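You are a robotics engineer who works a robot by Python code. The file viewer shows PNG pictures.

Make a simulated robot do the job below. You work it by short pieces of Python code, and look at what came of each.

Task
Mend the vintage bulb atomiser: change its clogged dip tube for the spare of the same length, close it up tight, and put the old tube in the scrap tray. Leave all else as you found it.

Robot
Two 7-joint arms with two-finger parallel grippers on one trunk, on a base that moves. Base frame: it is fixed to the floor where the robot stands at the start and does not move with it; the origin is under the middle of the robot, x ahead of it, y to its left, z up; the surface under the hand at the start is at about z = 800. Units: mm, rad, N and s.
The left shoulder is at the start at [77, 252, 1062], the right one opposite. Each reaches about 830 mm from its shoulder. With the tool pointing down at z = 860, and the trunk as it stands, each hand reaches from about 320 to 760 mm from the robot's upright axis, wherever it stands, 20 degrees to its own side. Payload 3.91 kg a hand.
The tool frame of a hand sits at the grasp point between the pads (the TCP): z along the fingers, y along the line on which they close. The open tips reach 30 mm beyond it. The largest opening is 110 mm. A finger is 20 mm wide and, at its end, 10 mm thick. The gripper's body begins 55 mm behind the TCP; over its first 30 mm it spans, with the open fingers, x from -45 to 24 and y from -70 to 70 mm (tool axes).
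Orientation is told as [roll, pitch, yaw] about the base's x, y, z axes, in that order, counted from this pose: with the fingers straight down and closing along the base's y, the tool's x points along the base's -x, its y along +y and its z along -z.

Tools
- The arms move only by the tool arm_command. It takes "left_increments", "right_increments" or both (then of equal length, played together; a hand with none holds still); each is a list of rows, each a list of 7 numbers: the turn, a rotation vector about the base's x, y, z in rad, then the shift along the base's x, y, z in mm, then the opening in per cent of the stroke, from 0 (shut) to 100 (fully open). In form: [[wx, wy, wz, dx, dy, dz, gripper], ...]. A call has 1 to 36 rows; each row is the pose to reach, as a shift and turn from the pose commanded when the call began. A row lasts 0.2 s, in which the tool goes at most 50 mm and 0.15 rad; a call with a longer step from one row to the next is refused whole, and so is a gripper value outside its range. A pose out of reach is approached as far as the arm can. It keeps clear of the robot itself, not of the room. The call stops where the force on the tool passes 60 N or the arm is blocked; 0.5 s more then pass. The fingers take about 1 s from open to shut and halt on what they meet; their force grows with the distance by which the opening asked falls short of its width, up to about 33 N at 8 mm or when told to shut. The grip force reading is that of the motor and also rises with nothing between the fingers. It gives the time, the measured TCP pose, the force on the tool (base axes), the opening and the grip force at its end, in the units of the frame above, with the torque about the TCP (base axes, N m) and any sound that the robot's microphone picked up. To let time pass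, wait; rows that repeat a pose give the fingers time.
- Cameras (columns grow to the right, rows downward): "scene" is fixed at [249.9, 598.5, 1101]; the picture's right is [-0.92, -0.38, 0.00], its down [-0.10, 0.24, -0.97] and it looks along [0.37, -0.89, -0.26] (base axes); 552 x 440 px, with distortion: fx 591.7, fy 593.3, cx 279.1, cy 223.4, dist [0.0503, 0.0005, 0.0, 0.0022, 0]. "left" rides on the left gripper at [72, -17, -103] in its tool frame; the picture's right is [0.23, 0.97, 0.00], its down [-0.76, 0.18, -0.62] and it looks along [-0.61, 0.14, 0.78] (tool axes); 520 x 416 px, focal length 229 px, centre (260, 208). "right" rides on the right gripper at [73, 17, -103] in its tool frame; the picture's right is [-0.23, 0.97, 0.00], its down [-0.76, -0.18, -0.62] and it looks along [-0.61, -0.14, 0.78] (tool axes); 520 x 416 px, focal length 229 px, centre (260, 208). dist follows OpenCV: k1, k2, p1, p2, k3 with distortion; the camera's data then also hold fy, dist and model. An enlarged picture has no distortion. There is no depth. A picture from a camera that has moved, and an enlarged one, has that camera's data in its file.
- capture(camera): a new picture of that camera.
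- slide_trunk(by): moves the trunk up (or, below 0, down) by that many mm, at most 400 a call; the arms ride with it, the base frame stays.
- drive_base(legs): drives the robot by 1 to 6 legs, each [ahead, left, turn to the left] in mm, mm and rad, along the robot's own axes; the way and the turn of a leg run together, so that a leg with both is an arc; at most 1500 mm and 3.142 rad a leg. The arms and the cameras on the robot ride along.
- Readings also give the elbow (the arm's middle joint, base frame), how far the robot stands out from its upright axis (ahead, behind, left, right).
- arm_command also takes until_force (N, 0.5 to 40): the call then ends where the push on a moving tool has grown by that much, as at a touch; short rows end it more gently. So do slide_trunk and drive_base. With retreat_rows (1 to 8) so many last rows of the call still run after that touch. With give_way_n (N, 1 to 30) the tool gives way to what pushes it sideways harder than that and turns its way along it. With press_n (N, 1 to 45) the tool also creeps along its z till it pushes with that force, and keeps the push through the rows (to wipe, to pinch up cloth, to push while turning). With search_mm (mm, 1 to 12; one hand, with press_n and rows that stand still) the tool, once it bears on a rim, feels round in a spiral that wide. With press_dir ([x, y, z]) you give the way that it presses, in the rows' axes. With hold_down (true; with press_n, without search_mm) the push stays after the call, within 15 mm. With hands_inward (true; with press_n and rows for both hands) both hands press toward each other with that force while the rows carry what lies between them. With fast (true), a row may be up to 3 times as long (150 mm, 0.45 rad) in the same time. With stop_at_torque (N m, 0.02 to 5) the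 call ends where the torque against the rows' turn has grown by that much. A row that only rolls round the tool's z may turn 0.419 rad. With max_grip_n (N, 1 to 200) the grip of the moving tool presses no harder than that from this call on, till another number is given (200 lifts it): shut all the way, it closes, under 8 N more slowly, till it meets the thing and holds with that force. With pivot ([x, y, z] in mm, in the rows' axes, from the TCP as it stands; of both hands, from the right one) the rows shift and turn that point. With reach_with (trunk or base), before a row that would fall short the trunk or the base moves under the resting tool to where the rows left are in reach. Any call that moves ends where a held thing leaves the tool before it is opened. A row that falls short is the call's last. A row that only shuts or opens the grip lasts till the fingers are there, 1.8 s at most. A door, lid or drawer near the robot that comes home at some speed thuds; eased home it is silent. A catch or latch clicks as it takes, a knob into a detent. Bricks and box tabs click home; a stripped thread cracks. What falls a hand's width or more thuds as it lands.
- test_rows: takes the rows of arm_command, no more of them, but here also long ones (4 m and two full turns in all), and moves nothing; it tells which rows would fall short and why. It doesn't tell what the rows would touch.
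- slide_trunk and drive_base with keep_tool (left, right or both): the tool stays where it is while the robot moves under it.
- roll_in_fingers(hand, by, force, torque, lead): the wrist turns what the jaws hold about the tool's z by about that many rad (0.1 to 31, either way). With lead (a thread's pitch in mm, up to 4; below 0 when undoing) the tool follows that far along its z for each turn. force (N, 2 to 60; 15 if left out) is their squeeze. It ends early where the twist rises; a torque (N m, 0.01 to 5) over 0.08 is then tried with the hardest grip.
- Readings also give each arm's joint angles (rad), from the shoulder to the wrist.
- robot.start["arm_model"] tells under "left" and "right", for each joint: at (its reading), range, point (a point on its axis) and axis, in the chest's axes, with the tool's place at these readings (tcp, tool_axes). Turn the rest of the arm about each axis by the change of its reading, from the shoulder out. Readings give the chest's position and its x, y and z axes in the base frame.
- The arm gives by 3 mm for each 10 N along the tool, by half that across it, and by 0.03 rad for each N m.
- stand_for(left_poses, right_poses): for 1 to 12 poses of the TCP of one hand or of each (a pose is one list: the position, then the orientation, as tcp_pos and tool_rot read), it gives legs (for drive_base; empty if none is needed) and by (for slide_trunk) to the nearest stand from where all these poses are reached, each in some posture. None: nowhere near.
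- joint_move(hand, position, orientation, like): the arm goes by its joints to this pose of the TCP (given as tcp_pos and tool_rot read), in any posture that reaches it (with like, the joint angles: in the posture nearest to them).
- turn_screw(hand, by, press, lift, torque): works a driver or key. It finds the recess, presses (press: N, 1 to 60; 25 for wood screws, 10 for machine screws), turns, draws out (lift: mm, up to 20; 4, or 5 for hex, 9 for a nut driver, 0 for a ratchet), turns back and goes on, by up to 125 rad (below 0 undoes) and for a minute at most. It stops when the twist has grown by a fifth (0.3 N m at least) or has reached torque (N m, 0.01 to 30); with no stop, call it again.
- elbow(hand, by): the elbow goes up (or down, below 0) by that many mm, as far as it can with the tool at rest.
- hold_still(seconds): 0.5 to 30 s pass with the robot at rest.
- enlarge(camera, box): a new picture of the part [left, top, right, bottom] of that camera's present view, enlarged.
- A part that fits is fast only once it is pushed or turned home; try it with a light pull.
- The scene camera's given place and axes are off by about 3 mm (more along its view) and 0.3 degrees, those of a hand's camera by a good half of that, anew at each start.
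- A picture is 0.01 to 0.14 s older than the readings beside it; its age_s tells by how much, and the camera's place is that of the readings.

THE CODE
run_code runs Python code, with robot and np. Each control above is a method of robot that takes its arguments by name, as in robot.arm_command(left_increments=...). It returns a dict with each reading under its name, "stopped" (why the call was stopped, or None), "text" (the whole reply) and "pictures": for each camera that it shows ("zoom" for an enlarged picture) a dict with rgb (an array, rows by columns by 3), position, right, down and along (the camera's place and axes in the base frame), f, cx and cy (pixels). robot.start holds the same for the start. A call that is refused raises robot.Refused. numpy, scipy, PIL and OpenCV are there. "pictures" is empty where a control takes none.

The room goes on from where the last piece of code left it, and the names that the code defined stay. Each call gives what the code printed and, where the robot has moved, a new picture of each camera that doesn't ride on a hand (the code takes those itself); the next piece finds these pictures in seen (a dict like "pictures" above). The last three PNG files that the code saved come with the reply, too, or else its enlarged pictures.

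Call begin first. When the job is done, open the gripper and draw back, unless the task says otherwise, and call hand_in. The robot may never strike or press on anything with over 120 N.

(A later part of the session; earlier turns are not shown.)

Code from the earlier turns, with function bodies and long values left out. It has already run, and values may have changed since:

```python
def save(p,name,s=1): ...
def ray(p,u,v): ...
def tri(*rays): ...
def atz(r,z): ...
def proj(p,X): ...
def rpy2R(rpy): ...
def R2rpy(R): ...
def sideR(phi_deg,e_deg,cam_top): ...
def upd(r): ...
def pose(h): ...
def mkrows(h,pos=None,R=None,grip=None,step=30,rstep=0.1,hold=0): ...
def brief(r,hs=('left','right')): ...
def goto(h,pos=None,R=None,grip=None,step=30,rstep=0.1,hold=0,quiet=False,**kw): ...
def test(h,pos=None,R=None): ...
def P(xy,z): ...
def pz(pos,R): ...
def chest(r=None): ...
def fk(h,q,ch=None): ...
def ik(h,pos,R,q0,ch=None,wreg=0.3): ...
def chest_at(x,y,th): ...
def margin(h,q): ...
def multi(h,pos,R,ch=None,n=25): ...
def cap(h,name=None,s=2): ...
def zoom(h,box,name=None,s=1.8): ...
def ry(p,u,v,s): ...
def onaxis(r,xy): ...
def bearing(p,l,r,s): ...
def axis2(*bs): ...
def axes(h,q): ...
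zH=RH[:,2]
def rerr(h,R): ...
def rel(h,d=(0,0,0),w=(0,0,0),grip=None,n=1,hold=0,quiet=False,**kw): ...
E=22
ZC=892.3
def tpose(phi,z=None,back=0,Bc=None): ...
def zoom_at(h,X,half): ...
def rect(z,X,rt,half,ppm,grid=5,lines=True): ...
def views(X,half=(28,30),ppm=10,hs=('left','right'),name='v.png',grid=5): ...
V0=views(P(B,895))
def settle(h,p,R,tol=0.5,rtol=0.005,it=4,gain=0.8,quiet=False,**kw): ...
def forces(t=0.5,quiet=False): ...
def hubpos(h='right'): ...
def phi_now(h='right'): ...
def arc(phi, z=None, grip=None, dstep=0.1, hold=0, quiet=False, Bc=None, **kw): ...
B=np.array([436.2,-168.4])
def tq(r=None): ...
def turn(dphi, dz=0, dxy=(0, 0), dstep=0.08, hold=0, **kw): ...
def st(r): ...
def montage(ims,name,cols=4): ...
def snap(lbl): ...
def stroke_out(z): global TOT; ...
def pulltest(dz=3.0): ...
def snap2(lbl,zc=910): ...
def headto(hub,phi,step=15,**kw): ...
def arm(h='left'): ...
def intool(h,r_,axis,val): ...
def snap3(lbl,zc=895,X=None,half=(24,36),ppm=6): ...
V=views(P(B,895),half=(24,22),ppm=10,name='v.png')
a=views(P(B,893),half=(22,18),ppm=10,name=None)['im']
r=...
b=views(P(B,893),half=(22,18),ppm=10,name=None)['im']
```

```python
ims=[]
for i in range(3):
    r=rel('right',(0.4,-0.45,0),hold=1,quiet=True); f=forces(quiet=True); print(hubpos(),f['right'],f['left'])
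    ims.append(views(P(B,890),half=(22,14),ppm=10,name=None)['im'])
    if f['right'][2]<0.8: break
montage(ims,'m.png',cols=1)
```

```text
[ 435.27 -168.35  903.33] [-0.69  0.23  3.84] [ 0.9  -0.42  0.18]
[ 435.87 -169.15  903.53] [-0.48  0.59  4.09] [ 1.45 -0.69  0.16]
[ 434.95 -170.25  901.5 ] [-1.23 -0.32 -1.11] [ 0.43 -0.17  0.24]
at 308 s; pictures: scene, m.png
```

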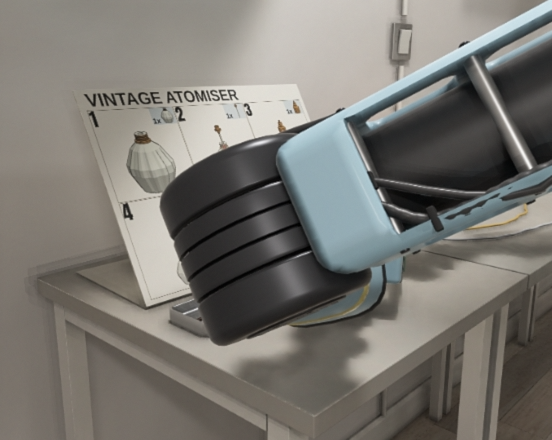

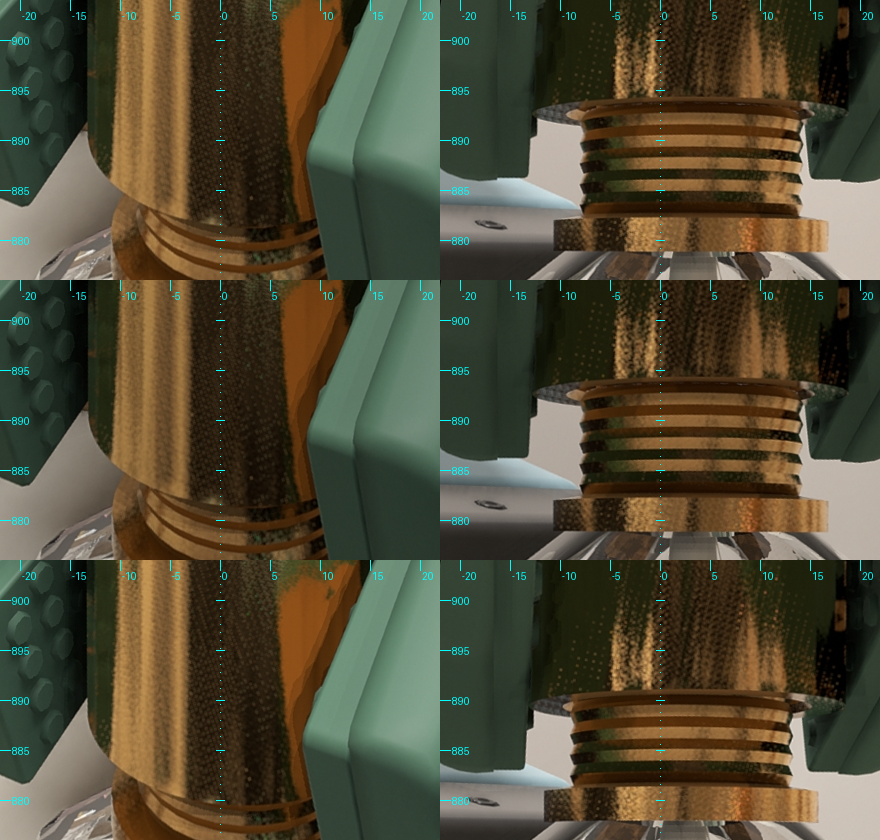

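```python
def snd(r): return [l for l in r['text'].split('\n') if any(k in l.lower() for k in('sound','heard','click','thud','crack'))]
for i in range(6):
    r=rel('right',(0,0,-1.5),hold=1,quiet=True); f=forces(quiet=True); print(hubpos(),f['right'],f['left'],snd(r))
    if f['right'][2]>2.5: break
V=views(P(B,890),half=(22,16),ppm=10,name='v.png')
```

```text
[ 435.76 -170.46  901.5 ] [-1.17  0.66 -0.39] [ 1.53 -0.39 -0.14] []
[ 435.43 -170.24  900.3 ] [-1.82  2.   -0.1 ] [ 2.39 -1.31  0.27] []
[ 434.65 -169.85  898.21] [-1.89  1.2  -1.84] [ 1.73 -1.1   0.4 ] []
[ 434.95 -169.85  898.2 ] [-4.38  0.95  1.32] [ 2.97 -0.89 -0.13] []
[ 434.74 -169.84  898.12] [-3.79  2.02  4.86] [ 3.23 -1.35 -0.04] []
at 313 s; pictures: scene, v.png
```

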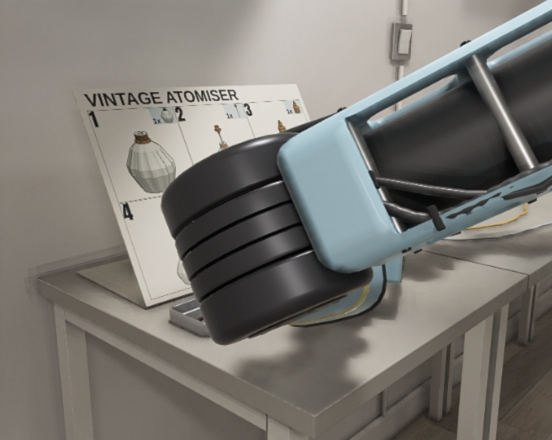

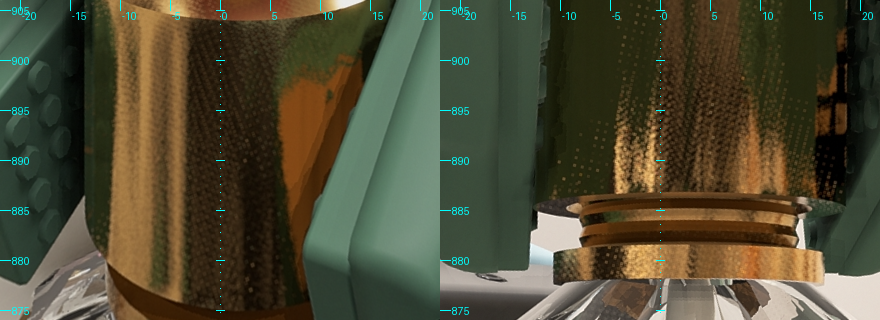

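```python
B=np.array([435.4,-168.8])
r=rel('right',(-1.3,0.7,0),hold=1,quiet=True); forces()
TIN=0; f0=phi_now()
for i in range(3):
    r=turn(-14,dz=-0.1,hold=1,stop_at_torque=0.25); st(r); print(snd(r))
    if r['stopped']: break
TIN+=f0-phi_now()
V=views(P(B,895),half=(22,22),ppm=10,name='v.png')
pulltest(3.0); pulltest(1.0)
```

```text
left pos [436.1, -159.6, 839.9] F [ 2.68 -1.15 -0.29] T [-0.01, -0.03, 0.08] w 77.2
   right pos [430.4, -175.9, 901.1] F [-0.94  1.33  4.8 ] T [-0.06, 0.06, 0.05] w 29.6
phi 42.2 hub [ 433.91 -169.6   896.76] F [-1.5, 1.5, 4.8] tq [0.041, 0.015] w 29.4 77.2 None []
[]
phi 28.2 hub [ 433.96 -168.48  897.96] F [-2.5, 0.4, 5.3] tq [0.029, -0.035] w 29.4 77.2 None []
[]
phi 16.6 hub [ 433.43 -167.88  897.56] F [-0.8, 1.7, 6.3] tq [0.004, -0.001] w 29.4 77.2 None []
[]
     pull: dF [ 3.34 -0.29 -4.96] Fz 1.99 left [-0.8  -0.33  0.28] dz 0.1
     pull: dF [0.63 0.37 0.27] Fz 2.32 left [-2.18 -0.51  0.46] dz 0.0
at 321 s; pictures: scene, v.png
```

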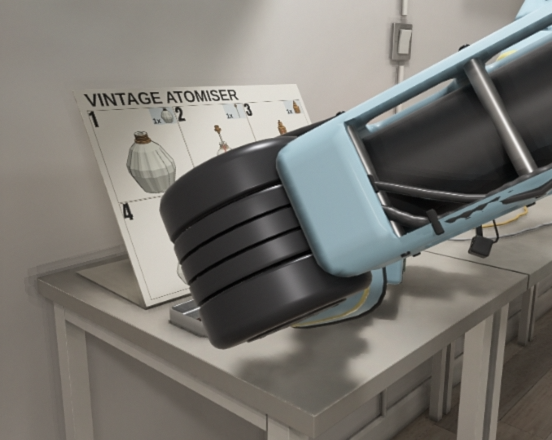

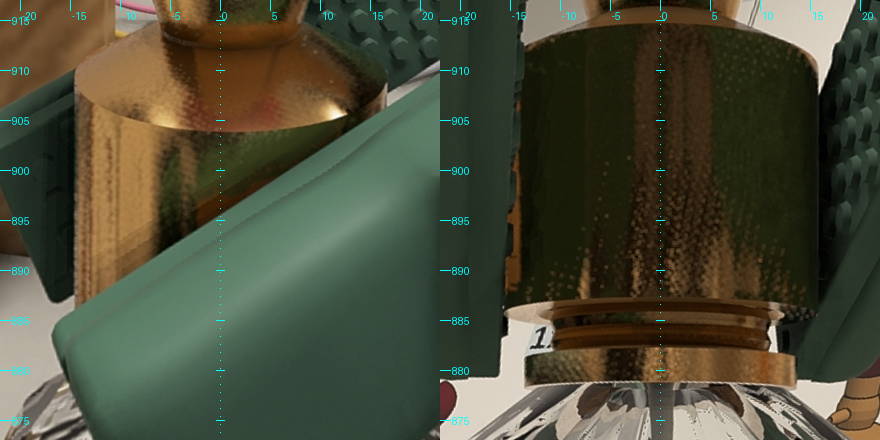

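```python
def stroke_in(z,press=1.2,tqmax=0.15,end=14):
    global TIN
    rel('right',grip=42,hold=0,quiet=True)
    arc(58,z=z,hold=1,quiet=True)
    rel('right',grip=0,hold=1,quiet=True)
    if press: rel('right',(0,0,-press),hold=0,quiet=True)
    f0=phi_now()
    r=turn(end-f0,dz=-0.25,hold=1,dstep=0.06,stop_at_torque=tqmax); TIN+=f0-phi_now()
    print(round(TIN),end=' '); st(r); 
    if snd(r): print(snd(r))
    return r
ims=[]
for i in range(2):
    r=stroke_in(ZC+4.3); ims.append(snap(str(round(TIN))))
    if r['stopped']: break
d,f=pulltest(2.5)
if f>-2.5: d,f=pulltest(1.5)
ims.append(snap('pull'))
montage(ims,'m.png')
```

```text
84 phi 13.9 hub [ 435.9  -169.22  898.31] F [-2.7, 2.3, 3.7] tq [0.019, -0.018] w 30.3 77.2 None []
127 phi 14.4 hub [ 435.88 -169.36  895.68] F [-1.2, 3.1, 2.3] tq [0.056, -0.025] w 29.3 77.2 None []
     pull: dF [ 0.47  0.94 -2.4 ] Fz -0.2 left [ 1.   -2.95 -0.98] dz 0.1
     pull: dF [ 0.34 -0.98 -3.7 ] Fz -3.38 left [ 0.46 -2.15  0.91] dz -0.1
at 340 s; pictures: scene, m.png
```

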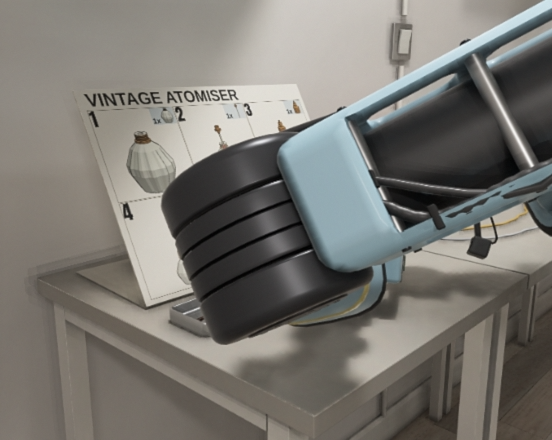

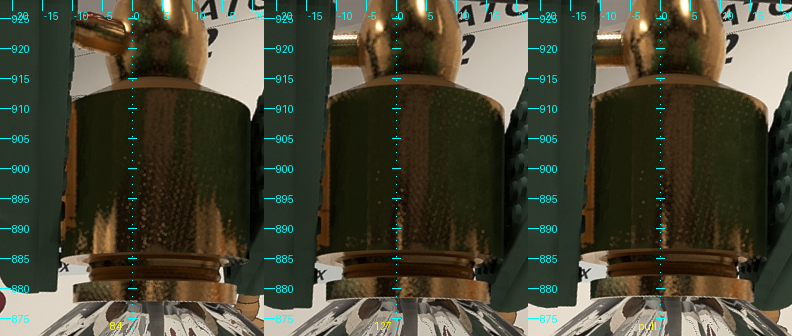

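```python
rel('right',(0,0,-1.5),hold=0,quiet=True)
B=np.array([435.0,-168.1])
ims=[]
for i in range(12):
    r=stroke_in(ZC+max(0,(720-TIN))/360*2.0,press=0.4); ims.append(snap(str(round(TIN))))
    if r['stopped']: break
montage(ims,'m.png'); pl=cap('left','l.png')
```

```text
171 phi 13.7 hub [ 434.21 -169.34  896.7 ] F [0.8, 5.2, -0.5] tq [0.011, 0.013] w 30.1 77.2 None []
215 phi 14.3 hub [ 434.08 -168.47  894.97] F [2.7, 2.0, 2.5] tq [0.06, 0.001] w 29.5 77.2 None []
259 phi 14.1 hub [ 436.91 -167.28  894.54] F [0.4, -0.7, 2.8] tq [0.054, -0.014] w 29.7 77.2 None []
303 phi 14.0 hub [ 433.7  -168.31  897.  ] F [3.2, 0.6, 2.7] tq [0.021, -0.018] w 29.5 77.2 None []
346 phi 14.3 hub [ 432.88 -168.17  894.29] F [2.5, -1.5, 0.1] tq [0.029, -0.02] w 30.0 77.2 None []
390 phi 13.9 hub [ 434.69 -169.73  892.97] F [-3.0, 2.3, 0.0] tq [0.003, -0.013] w 29.5 77.2 None []
434 phi 14.0 hub [ 435.92 -168.1   893.66] F [2.4, 2.0, 2.3] tq [0.032, -0.001] w 29.6 77.2 None []
478 phi 14.0 hub [ 433.7  -166.9   892.12] F [0.9, -0.2, 3.9] tq [-0.018, -0.023] w 29.7 77.2 None []
522 phi 14.2 hub [ 435.38 -168.78  892.57] F [-1.3, 1.5, -0.6] tq [0.047, -0.029] w 29.5 77.2 None []
565 phi 14.2 hub [ 435.31 -167.68  894.45] F [0.1, 0.6, 2.6] tq [-0.014, 0.02] w 30.1 77.2 None []
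609 phi 14.2 hub [ 434.49 -167.68  893.71] F [1.8, -1.2, 2.7] tq [0.042, -0.049] w 29.7 77.2 None []
653 phi 13.9 hub [ 433.78 -167.03  893.16] F [-1.6, 2.9, 0.2] tq [0.055, 0.0] w 29.8 77.2 None []
at 430 s; pictures: scene, m.png, l.png
```

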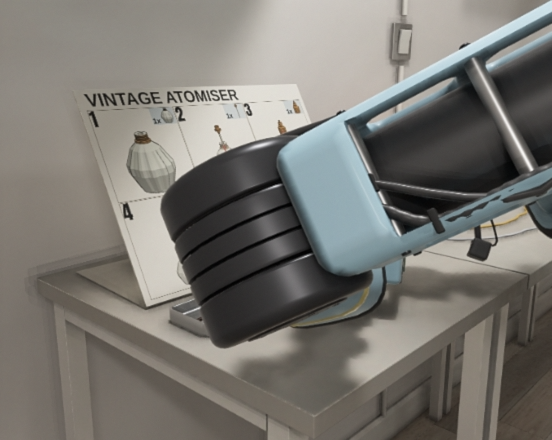

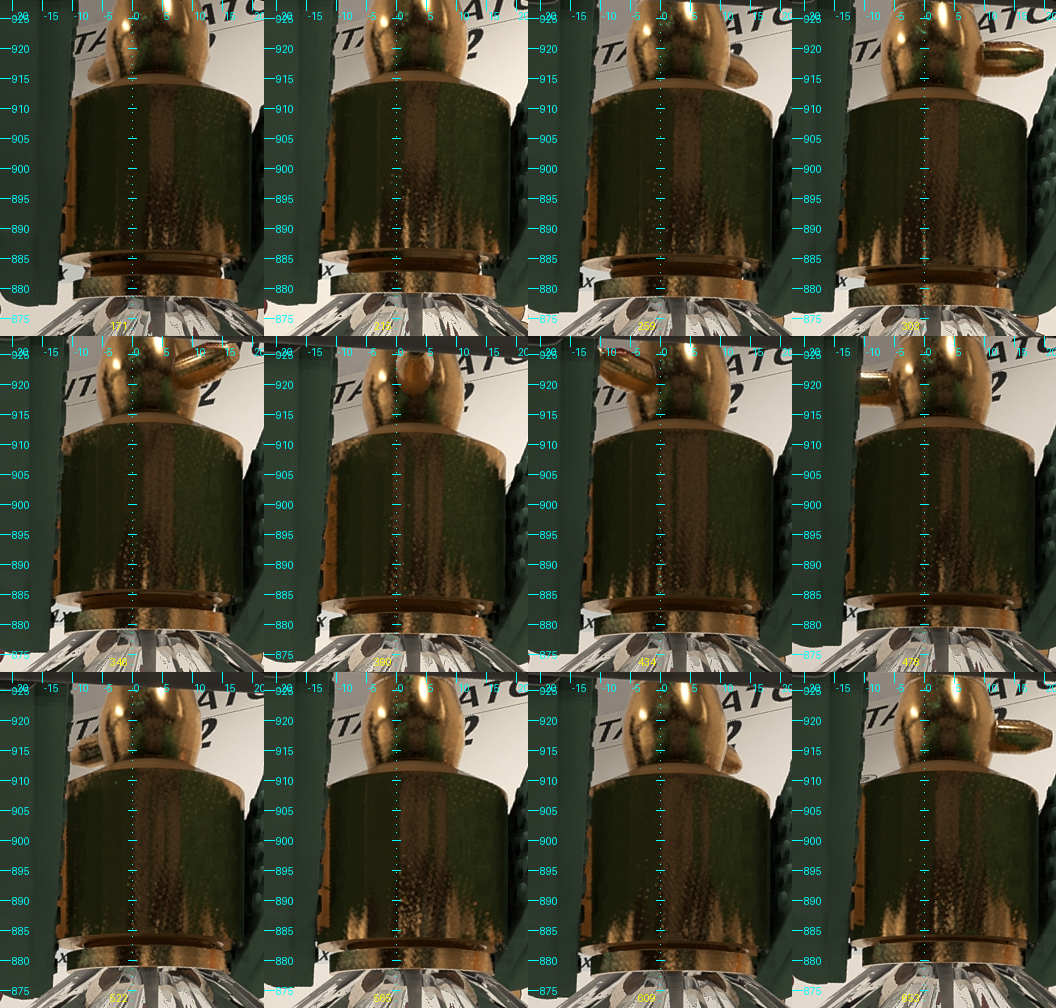

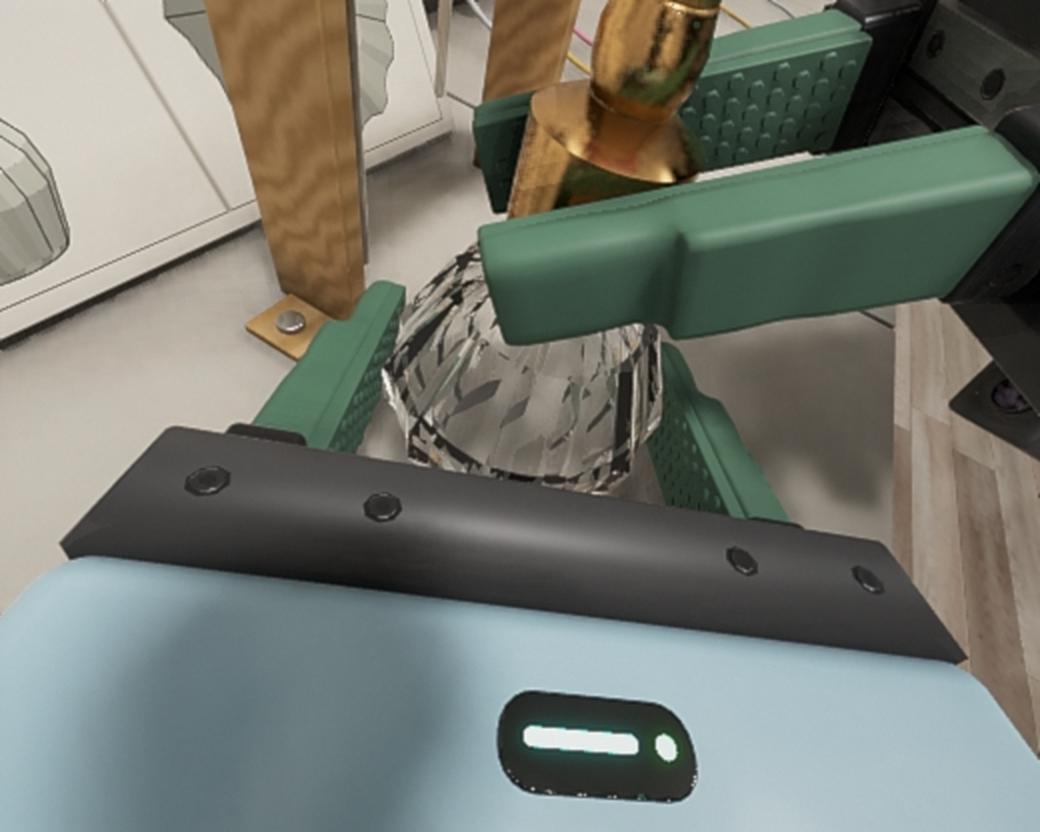

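```python
def tqm(n=3):
    v=[]
    for i in range(n):
        r=upd(robot.hold_still(seconds=0.5)); a=tq(r); v.append((a[0]-a[1])/2)
    return round(float(np.mean(v)),3)
def fine_stroke(limit,step=5,z=ZC):
    global TIN
    rel('right',grip=42,hold=0,quiet=True); arc(58,z=z,hold=1,quiet=True); rel('right',grip=0,hold=2,quiet=True)
    while phi_now()-step>12.5:
        f0=phi_now(); r=turn(-step,dz=-0.03,hold=1,stop_at_torque=0.25); TIN+=f0-phi_now()
        t=tqm(1); print(round(TIN),'phi',round(phi_now(),1),'tq',tq(r),t,'F',r['right_contact_force'],'w',r['right_width'],r['left_width'],r['stopped'],snd(r))
        if r['stopped'] or t>limit: return True
    return False
hit=fine_stroke(0.2,step=7)
if not hit: hit=fine_stroke(0.2,step=5)
V=views(P(B,900),half=(24,28),ppm=10,name='v.png')
```

```text
660 phi 51.2 tq [0.057, -0.028] 0.002 F [2.1, 0.9, 1.0] w 29.3 77.2 None []
667 phi 44.2 tq [0.007, -0.012] 0.065 F [1.3, -0.1, 0.1] w 29.3 77.2 None []
675 phi 37.1 tq [0.044, -0.052] 0.015 F [1.6, 0.3, 0.2] w 29.3 77.2 None []
682 phi 30.0 tq [0.035, -0.025] 0.037 F [2.4, -1.5, 0.0] w 29.3 77.2 None []
688 phi 23.5 tq [0.039, -0.013] 0.013 F [0.5, 1.9, -1.3] w 29.3 77.2 None []
696 phi 16.5 tq [0.07, -0.008] 0.028 F [-0.8, 1.3, -0.2] w 29.4 77.2 None []
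700 phi 53.4 tq [0.105, -0.137] 0.07 F [1.4, -2.3, -0.6] w 29.9 77.2 None []
705 phi 48.4 tq [0.124, -0.167] 0.126 F [1.9, -1.2, 3.0] w 29.9 77.2 None []
710 phi 43.4 tq [0.168, -0.18] 0.161 F [3.6, -0.7, -0.5] w 29.9 77.2 None []
715 phi 38.5 tq [0.198, -0.242] 0.248 F [2.1, -1.3, 0.5] w 29.9 77.2 None []
at 450 s; pictures: scene, v.png
```

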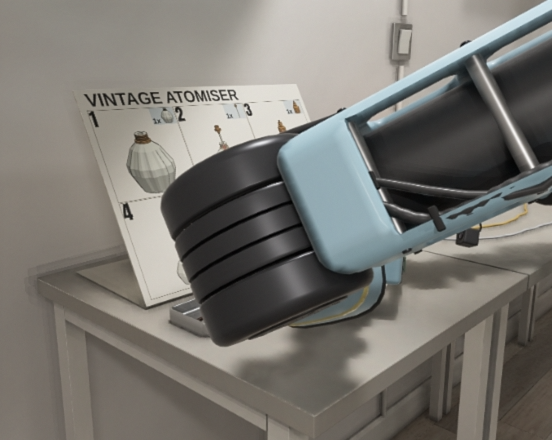

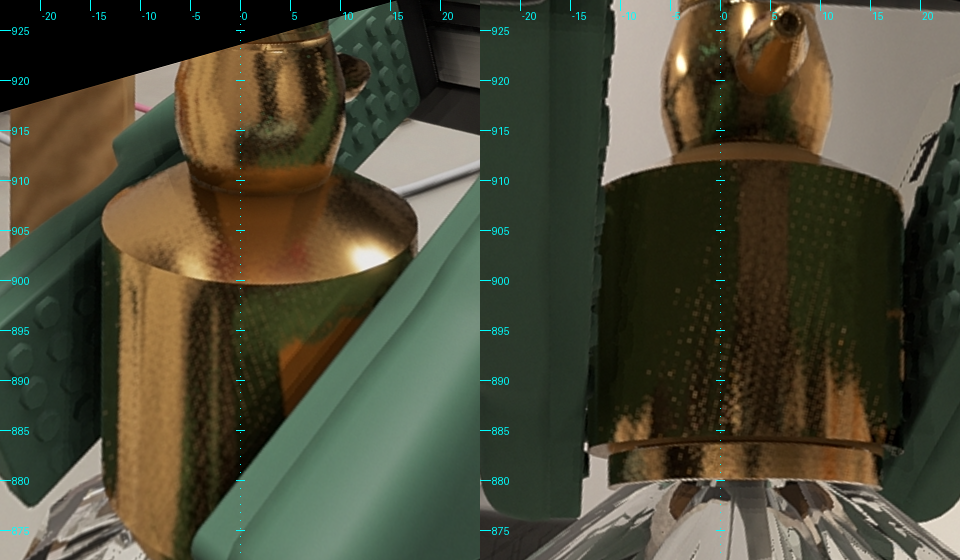

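```python
for i in range(7):
    f0=phi_now(); r=turn(-2.5,hold=1,stop_at_torque=0.25); TIN+=f0-phi_now()
    t=tqm(3); print(round(TIN,1),'phi',round(phi_now(),1),'tq',tq(r),t,'F',r['right_contact_force'],'w',r['right_width'],r['left_width'],r['stopped'],snd(r))
    if r['stopped'] or t>0.36: break
V=views(P(B,900),half=(24,28),ppm=10,name='v.png')
```

```text
717.0 phi 36.2 tq [0.241, -0.22] 0.198 F [1.9, -0.3, -0.1] w 29.9 77.2 None []
719.4 phi 33.7 tq [0.25, -0.232] 0.223 F [0.6, -1.3, 0.3] w 29.9 77.2 None []
721.6 phi 31.5 tq [0.332, -0.312] 0.297 F [-0.2, -0.4, -1.1] w 29.9 77.2 None []
724.3 phi 28.8 tq [0.313, -0.296] 0.276 F [-0.3, -0.7, -0.1] w 29.8 77.2 None []
727.1 phi 25.7 tq [0.225, -0.281] 0.167 F [-2.1, -1.7, 0.2] w 29.5 77.2 None []
729.1 phi 23.6 tq [0.212, -0.24] 0.191 F [-0.9, -0.6, 0.4] w 29.5 77.2 None []
731.2 phi 21.5 tq [0.335, -0.344] 0.343 F [-0.9, -1.0, 0.2] w 29.4 77.2 None []
at 464 s; pictures: scene, v.png
```

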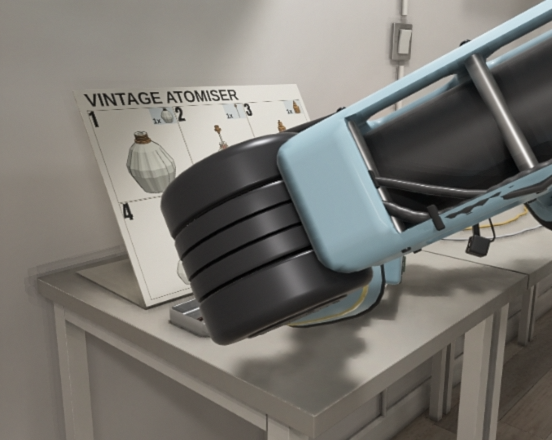

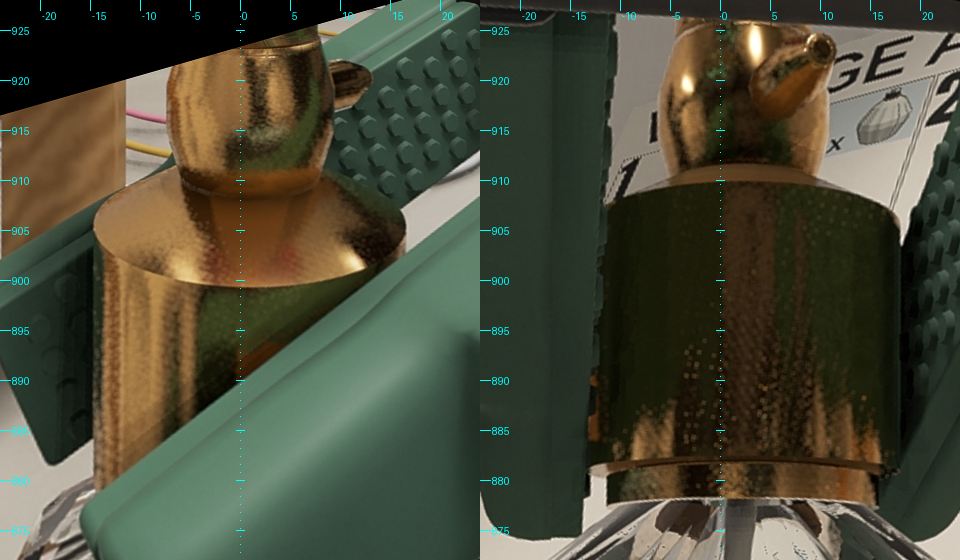

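```python
rel('right',grip=42,hold=1,quiet=True); arc(50,z=ZC,hold=1,quiet=True)
za_=zoom('left',[280,0,400,96],'z0.png',1.5)
rel('right',grip=0,hold=2,quiet=True)
for i in range(3):
    f0=phi_now(); r=turn(-3.5,hold=1,stop_at_torque=0.45)
    print('phi',round(phi_now(),1),'tq',tq(r),'F',r['right_contact_force'],'w',r['right_width'],r['left_width'],r['stopped'],snd(r))
    if r['stopped'] or tq(r)[0]>0.5: break
rel('right',grip=42,hold=1,quiet=True); arc(50,z=ZC,hold=1,quiet=True)
zb_=zoom('left',[280,0,400,96],'z1.png',1.5)
```

```text
phi 47.2 tq [0.053, -0.066] F [2.5, -0.4, 0.4] w 29.3 77.2 stopped in row 2 (right hand): the torque grew by the amount asked; the commanded pose is now the measured one []
at 471 s; pictures: scene, z0.png, z1.png
```

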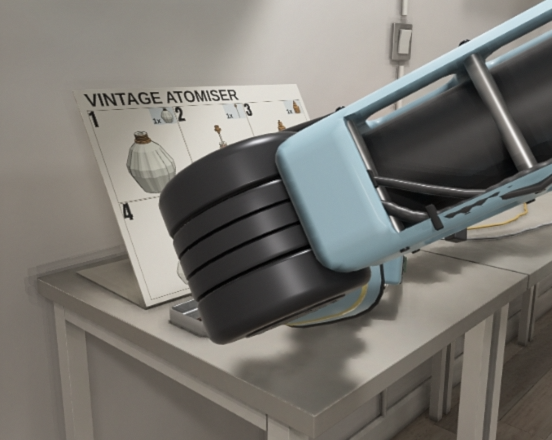

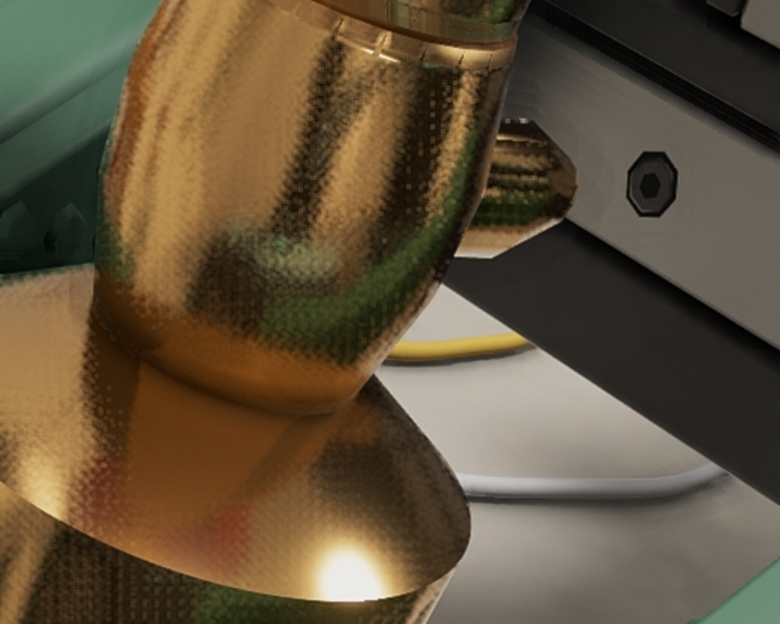

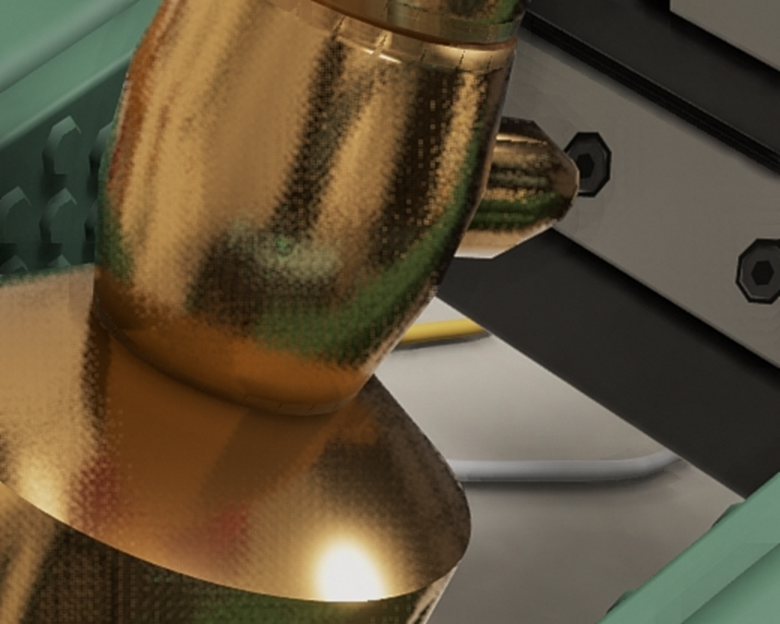

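```python
rel('right',grip=50,hold=1,quiet=True); arc(35,z=ZC,hold=0,quiet=True)
Bold=np.array([435.6,-169.9])
p,R=tpose(35,back=65,Bc=Bold); goto('right',p,R,step=12,hold=2)
V1=views(P(Bold,895),name=None)
montage([V0['im'],V1['im']],'m.png',cols=1)
V2=views(P(Bold,935),half=(28,50),ppm=8,hs=('right',),name='v.png')
```

```text
t 474.8 stopped: None
  right pos [381.6, -209.5, 920.1] rot [0.006, -1.188, 0.611] F [0.5, 0.0, 0.4] T [-0.02, -0.02, -0.01] w 54.5 g 0.1
at 475 s; pictures: scene, m.png, v.png
```

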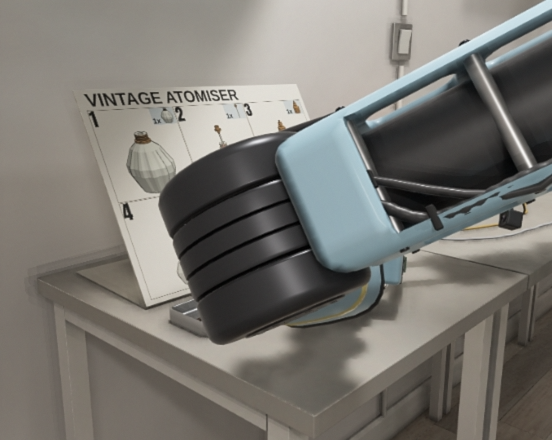

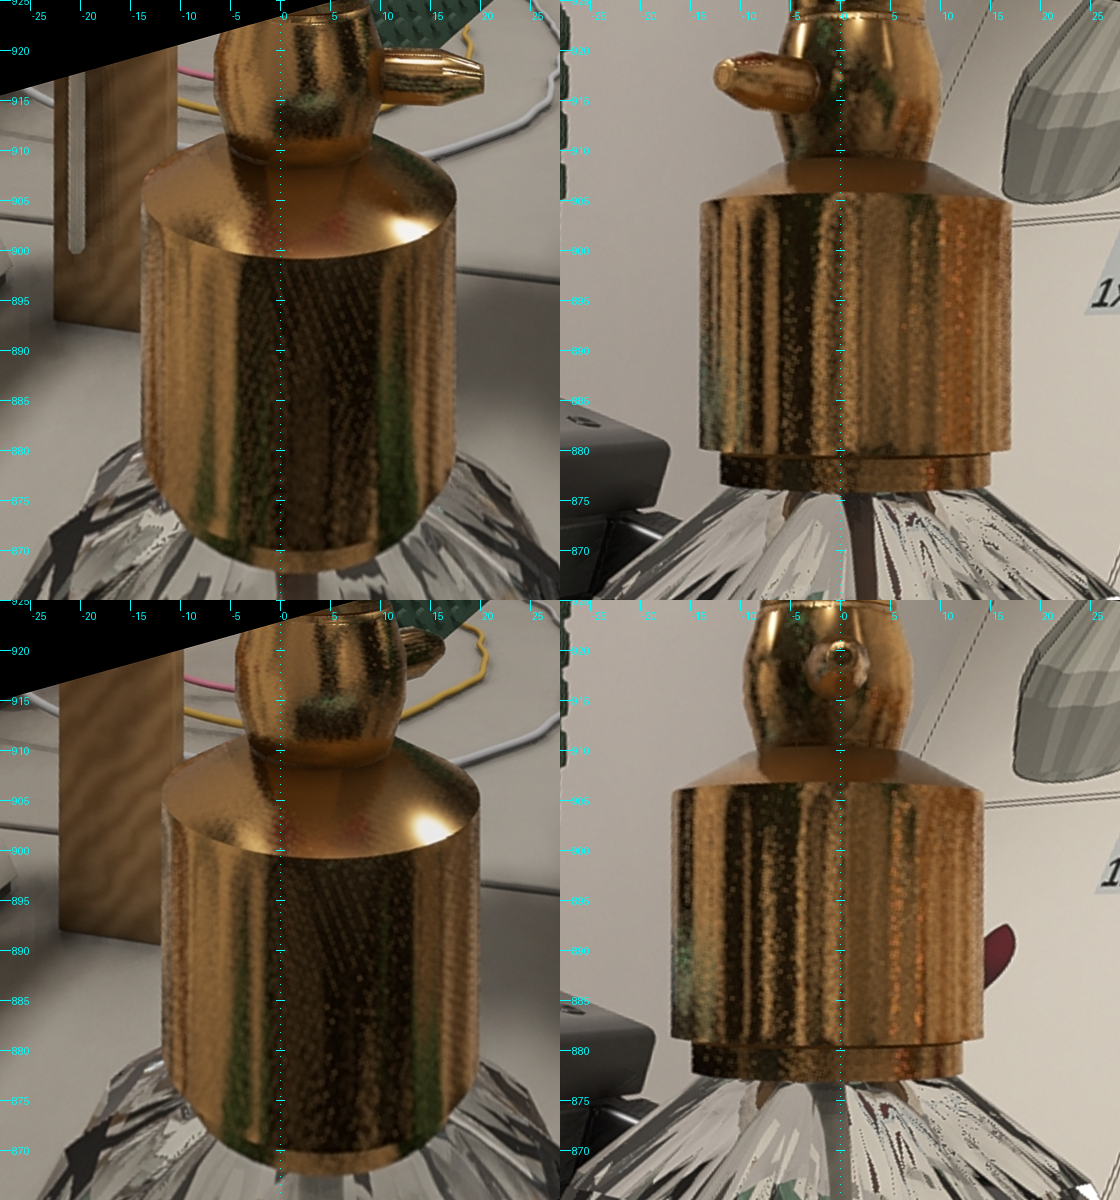

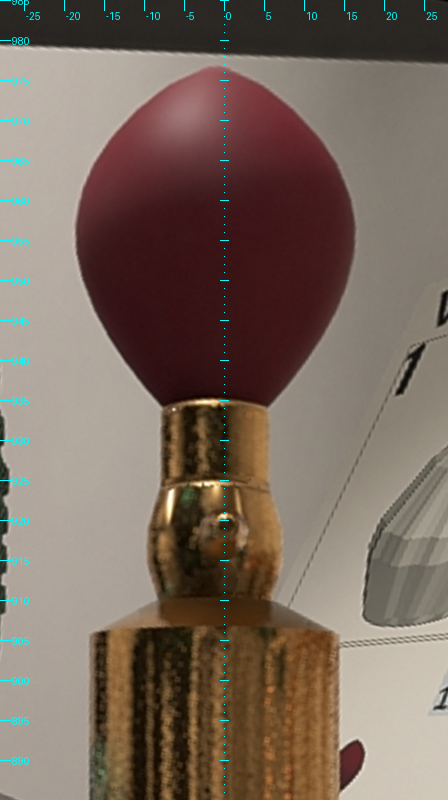

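```python
r=rel('left',grip=88,hold=2)
r=rel('left',-70*zH,n=6,hold=0)
r=goto('left',[425,-40,1000],step=20); arm()
r=goto('left',[440,-10,1150],step=25,grip=100,hold=1); arm()
r=goto('right',[340,-280,965],sideR(25,25,False),grip=100,step=15,hold=2)
r=upd(robot.hold_still(seconds=2)); brief(r); print(snd(r))
pl=cap('left','l.png'); pr=cap('right','r.png')
zf=zoom('scene',[155,140,430,345],'z.png',1.8)
```

```text
t 475.8 stopped: None
  left pos [432.5, -158.2, 840.2] rot [0.002, 1.263, 1.643] F [-0.9, 0.6, -0.2] T [-0.04, 0.03, -0.01] w 97.1 g 0.0
t 477.5 stopped: None
  left pos [427.4, -92.6, 862.3] rot [0.001, 1.263, 1.643] F [0.7, 0.3, -0.1] T [0.0, 0.01, 0.04] w 97.1 g 0.1
t 479.4 stopped: None
  left pos [424.6, -38.8, 999.7] rot [-0.001, 1.263, 1.641] F [0.2, -0.4, 0.3] T [0.01, -0.02, 0.02] w 97.1 g 0.0
   q [2.054, 1.059, -1.977, 2.196, -0.059, -0.007, -1.703] elbow [366.7, 432.0, 1155.3] wrist [ 411.53  139.97 1058.43]
t 481.4 stopped: None
  left pos [440.3, -11.6, 1150.4] rot [0.004, 1.261, 1.644] F [0.0, -0.1, 0.2] T [0.01, 0.01, 0.0] w 110.0 g 0.1
   q [2.841, 1.051, -2.398, 2.204, 0.037, 0.199, -1.384] elbow [317.6, 450.6, 1280.3] wrist [ 427.95  167.69 1207.03]
t 483.3 stopped: None
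  right pos [338.0, -279.3, 965.0] rot [0.0, -1.131, 0.432] F [-0.8, 0.5, -0.7] T [-0.02, -0.01, -0.01] w 109.8 g 0.1
t 485.3 stopped: None
  left pos [440.2, -11.5, 1150.3] rot [0.003, 1.263, 1.644] F [-0.2, 0.2, 0.2] T [0.0, 0.03, 0.03] w 110.0 g 0.0
  right pos [338.1, -279.3, 965.0] rot [0.0, -1.131, 0.432] F [-0.6, -0.8, 0.2] T [0.02, 0.02, 0.04] w 109.8 g 0.1
[]
at 485 s; pictures: scene, l.png, r.png, z.png
```

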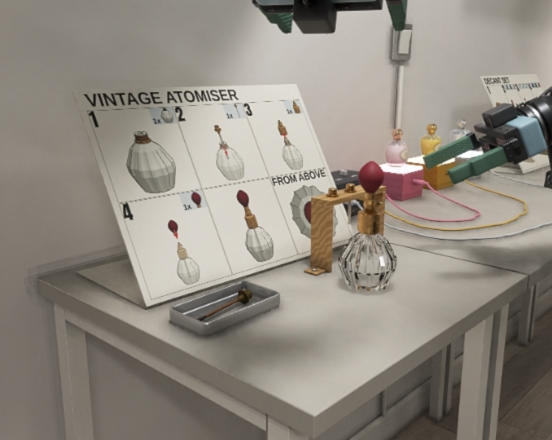

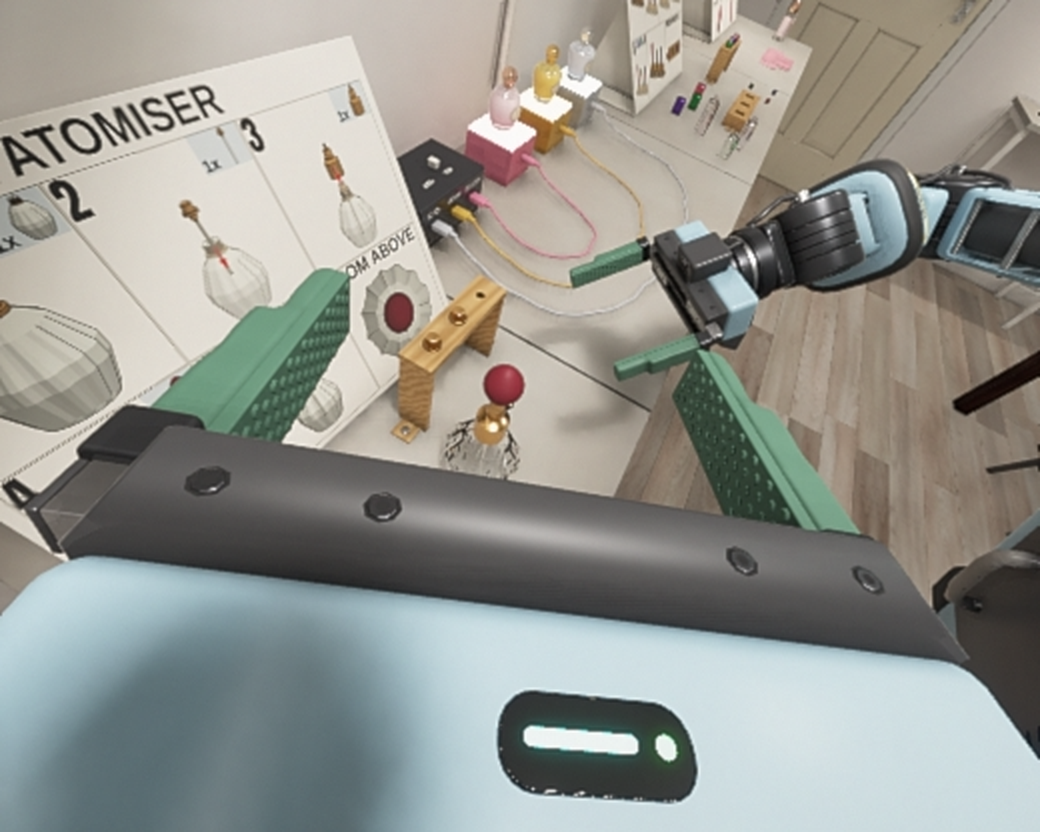

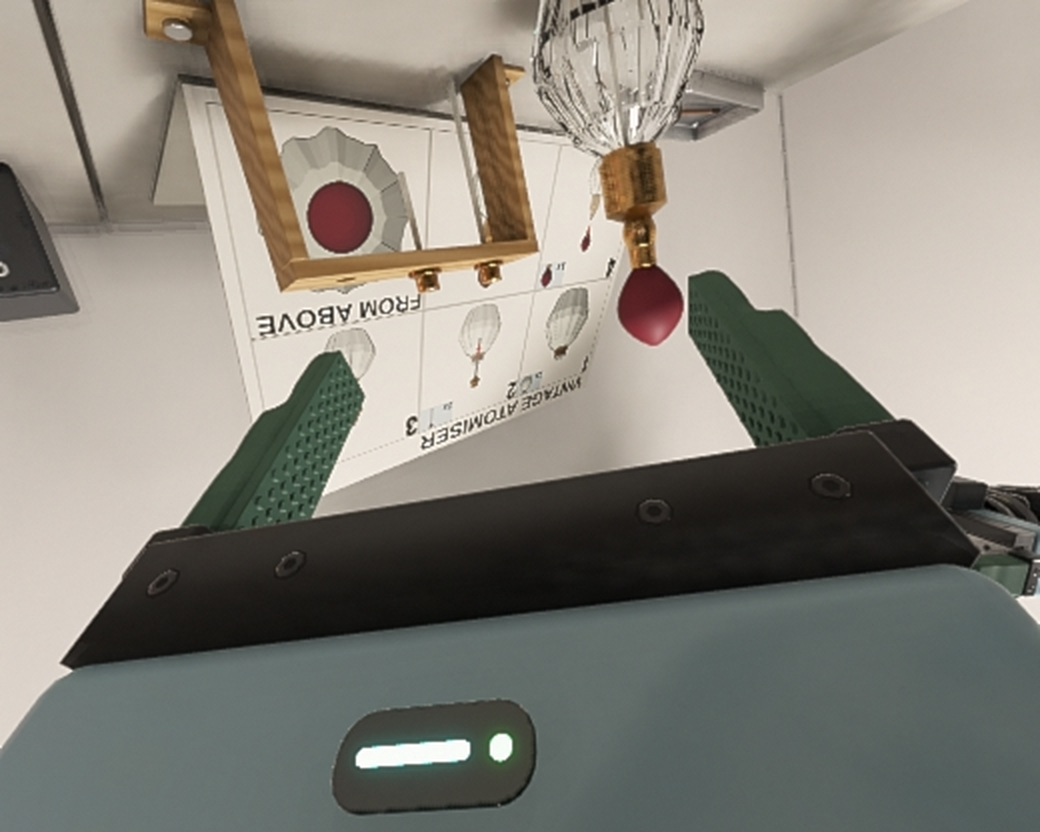

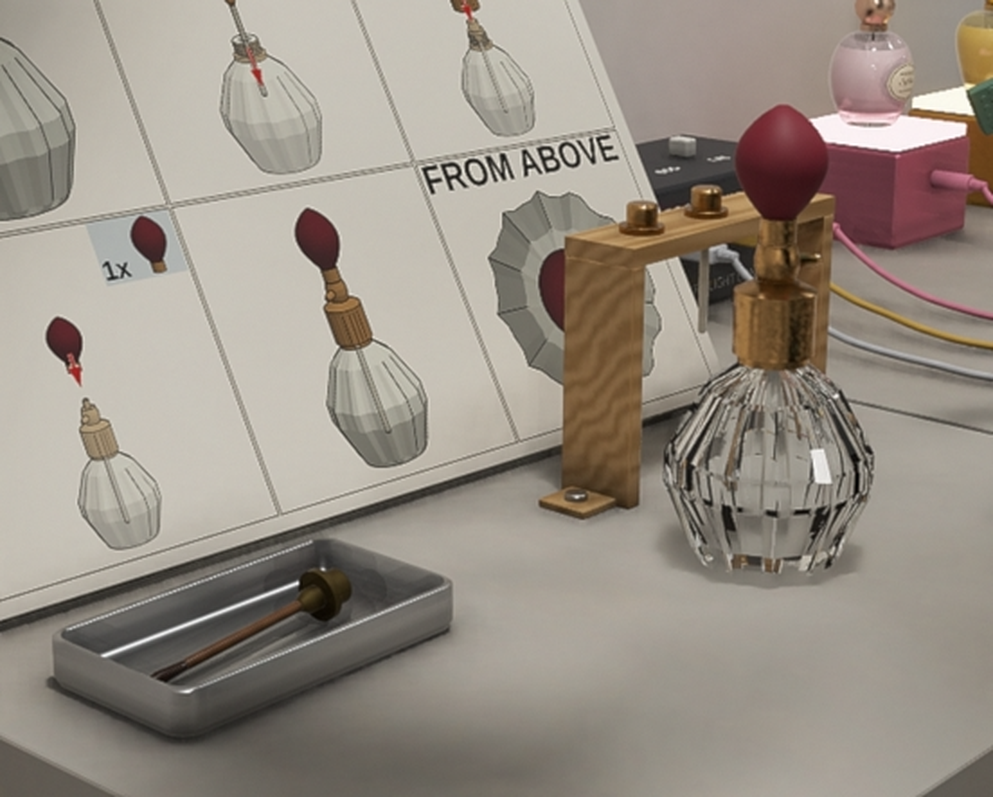

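```python
tp=[345,-340,1080]; Rf=sideR(20,40,False)
t=test('right',tp,Rf)
if 'every row' in t['text']: r=goto('right',tp,Rf,step=20,hold=1)
r=upd(robot.hold_still(seconds=1)); brief(r)
```

```text
every row is in reach
t 487.2 stopped: None
  right pos [344.7, -340.6, 1081.6] rot [0.005, -0.876, 0.346] F [0.0, 0.1, 0.1] T [-0.02, -0.02, -0.01] w 109.8 g 0.1
t 488.2 stopped: None
  left pos [440.2, -11.5, 1150.3] rot [0.0, 1.263, 1.642] F [0.8, 0.2, 0.5] T [0.01, 0.0, -0.02] w 110.0 g 0.1
  right pos [344.8, -340.3, 1081.6] rot [0.005, -0.876, 0.348] F [0.0, 0.2, 0.3] T [-0.01, 0.02, 0.0] w 109.8 g 0.1
at 488 s; pictures: scene
```

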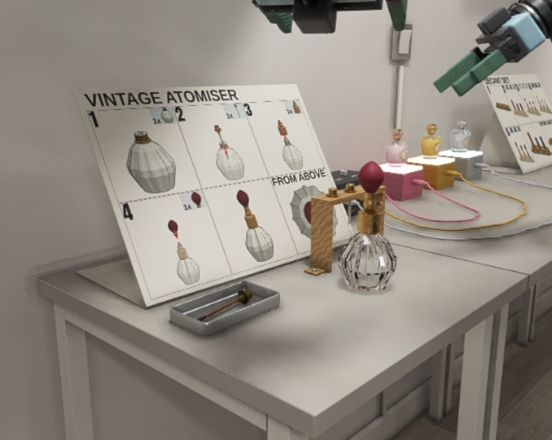

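Request:
hand_in()

```text
Handed in.
```

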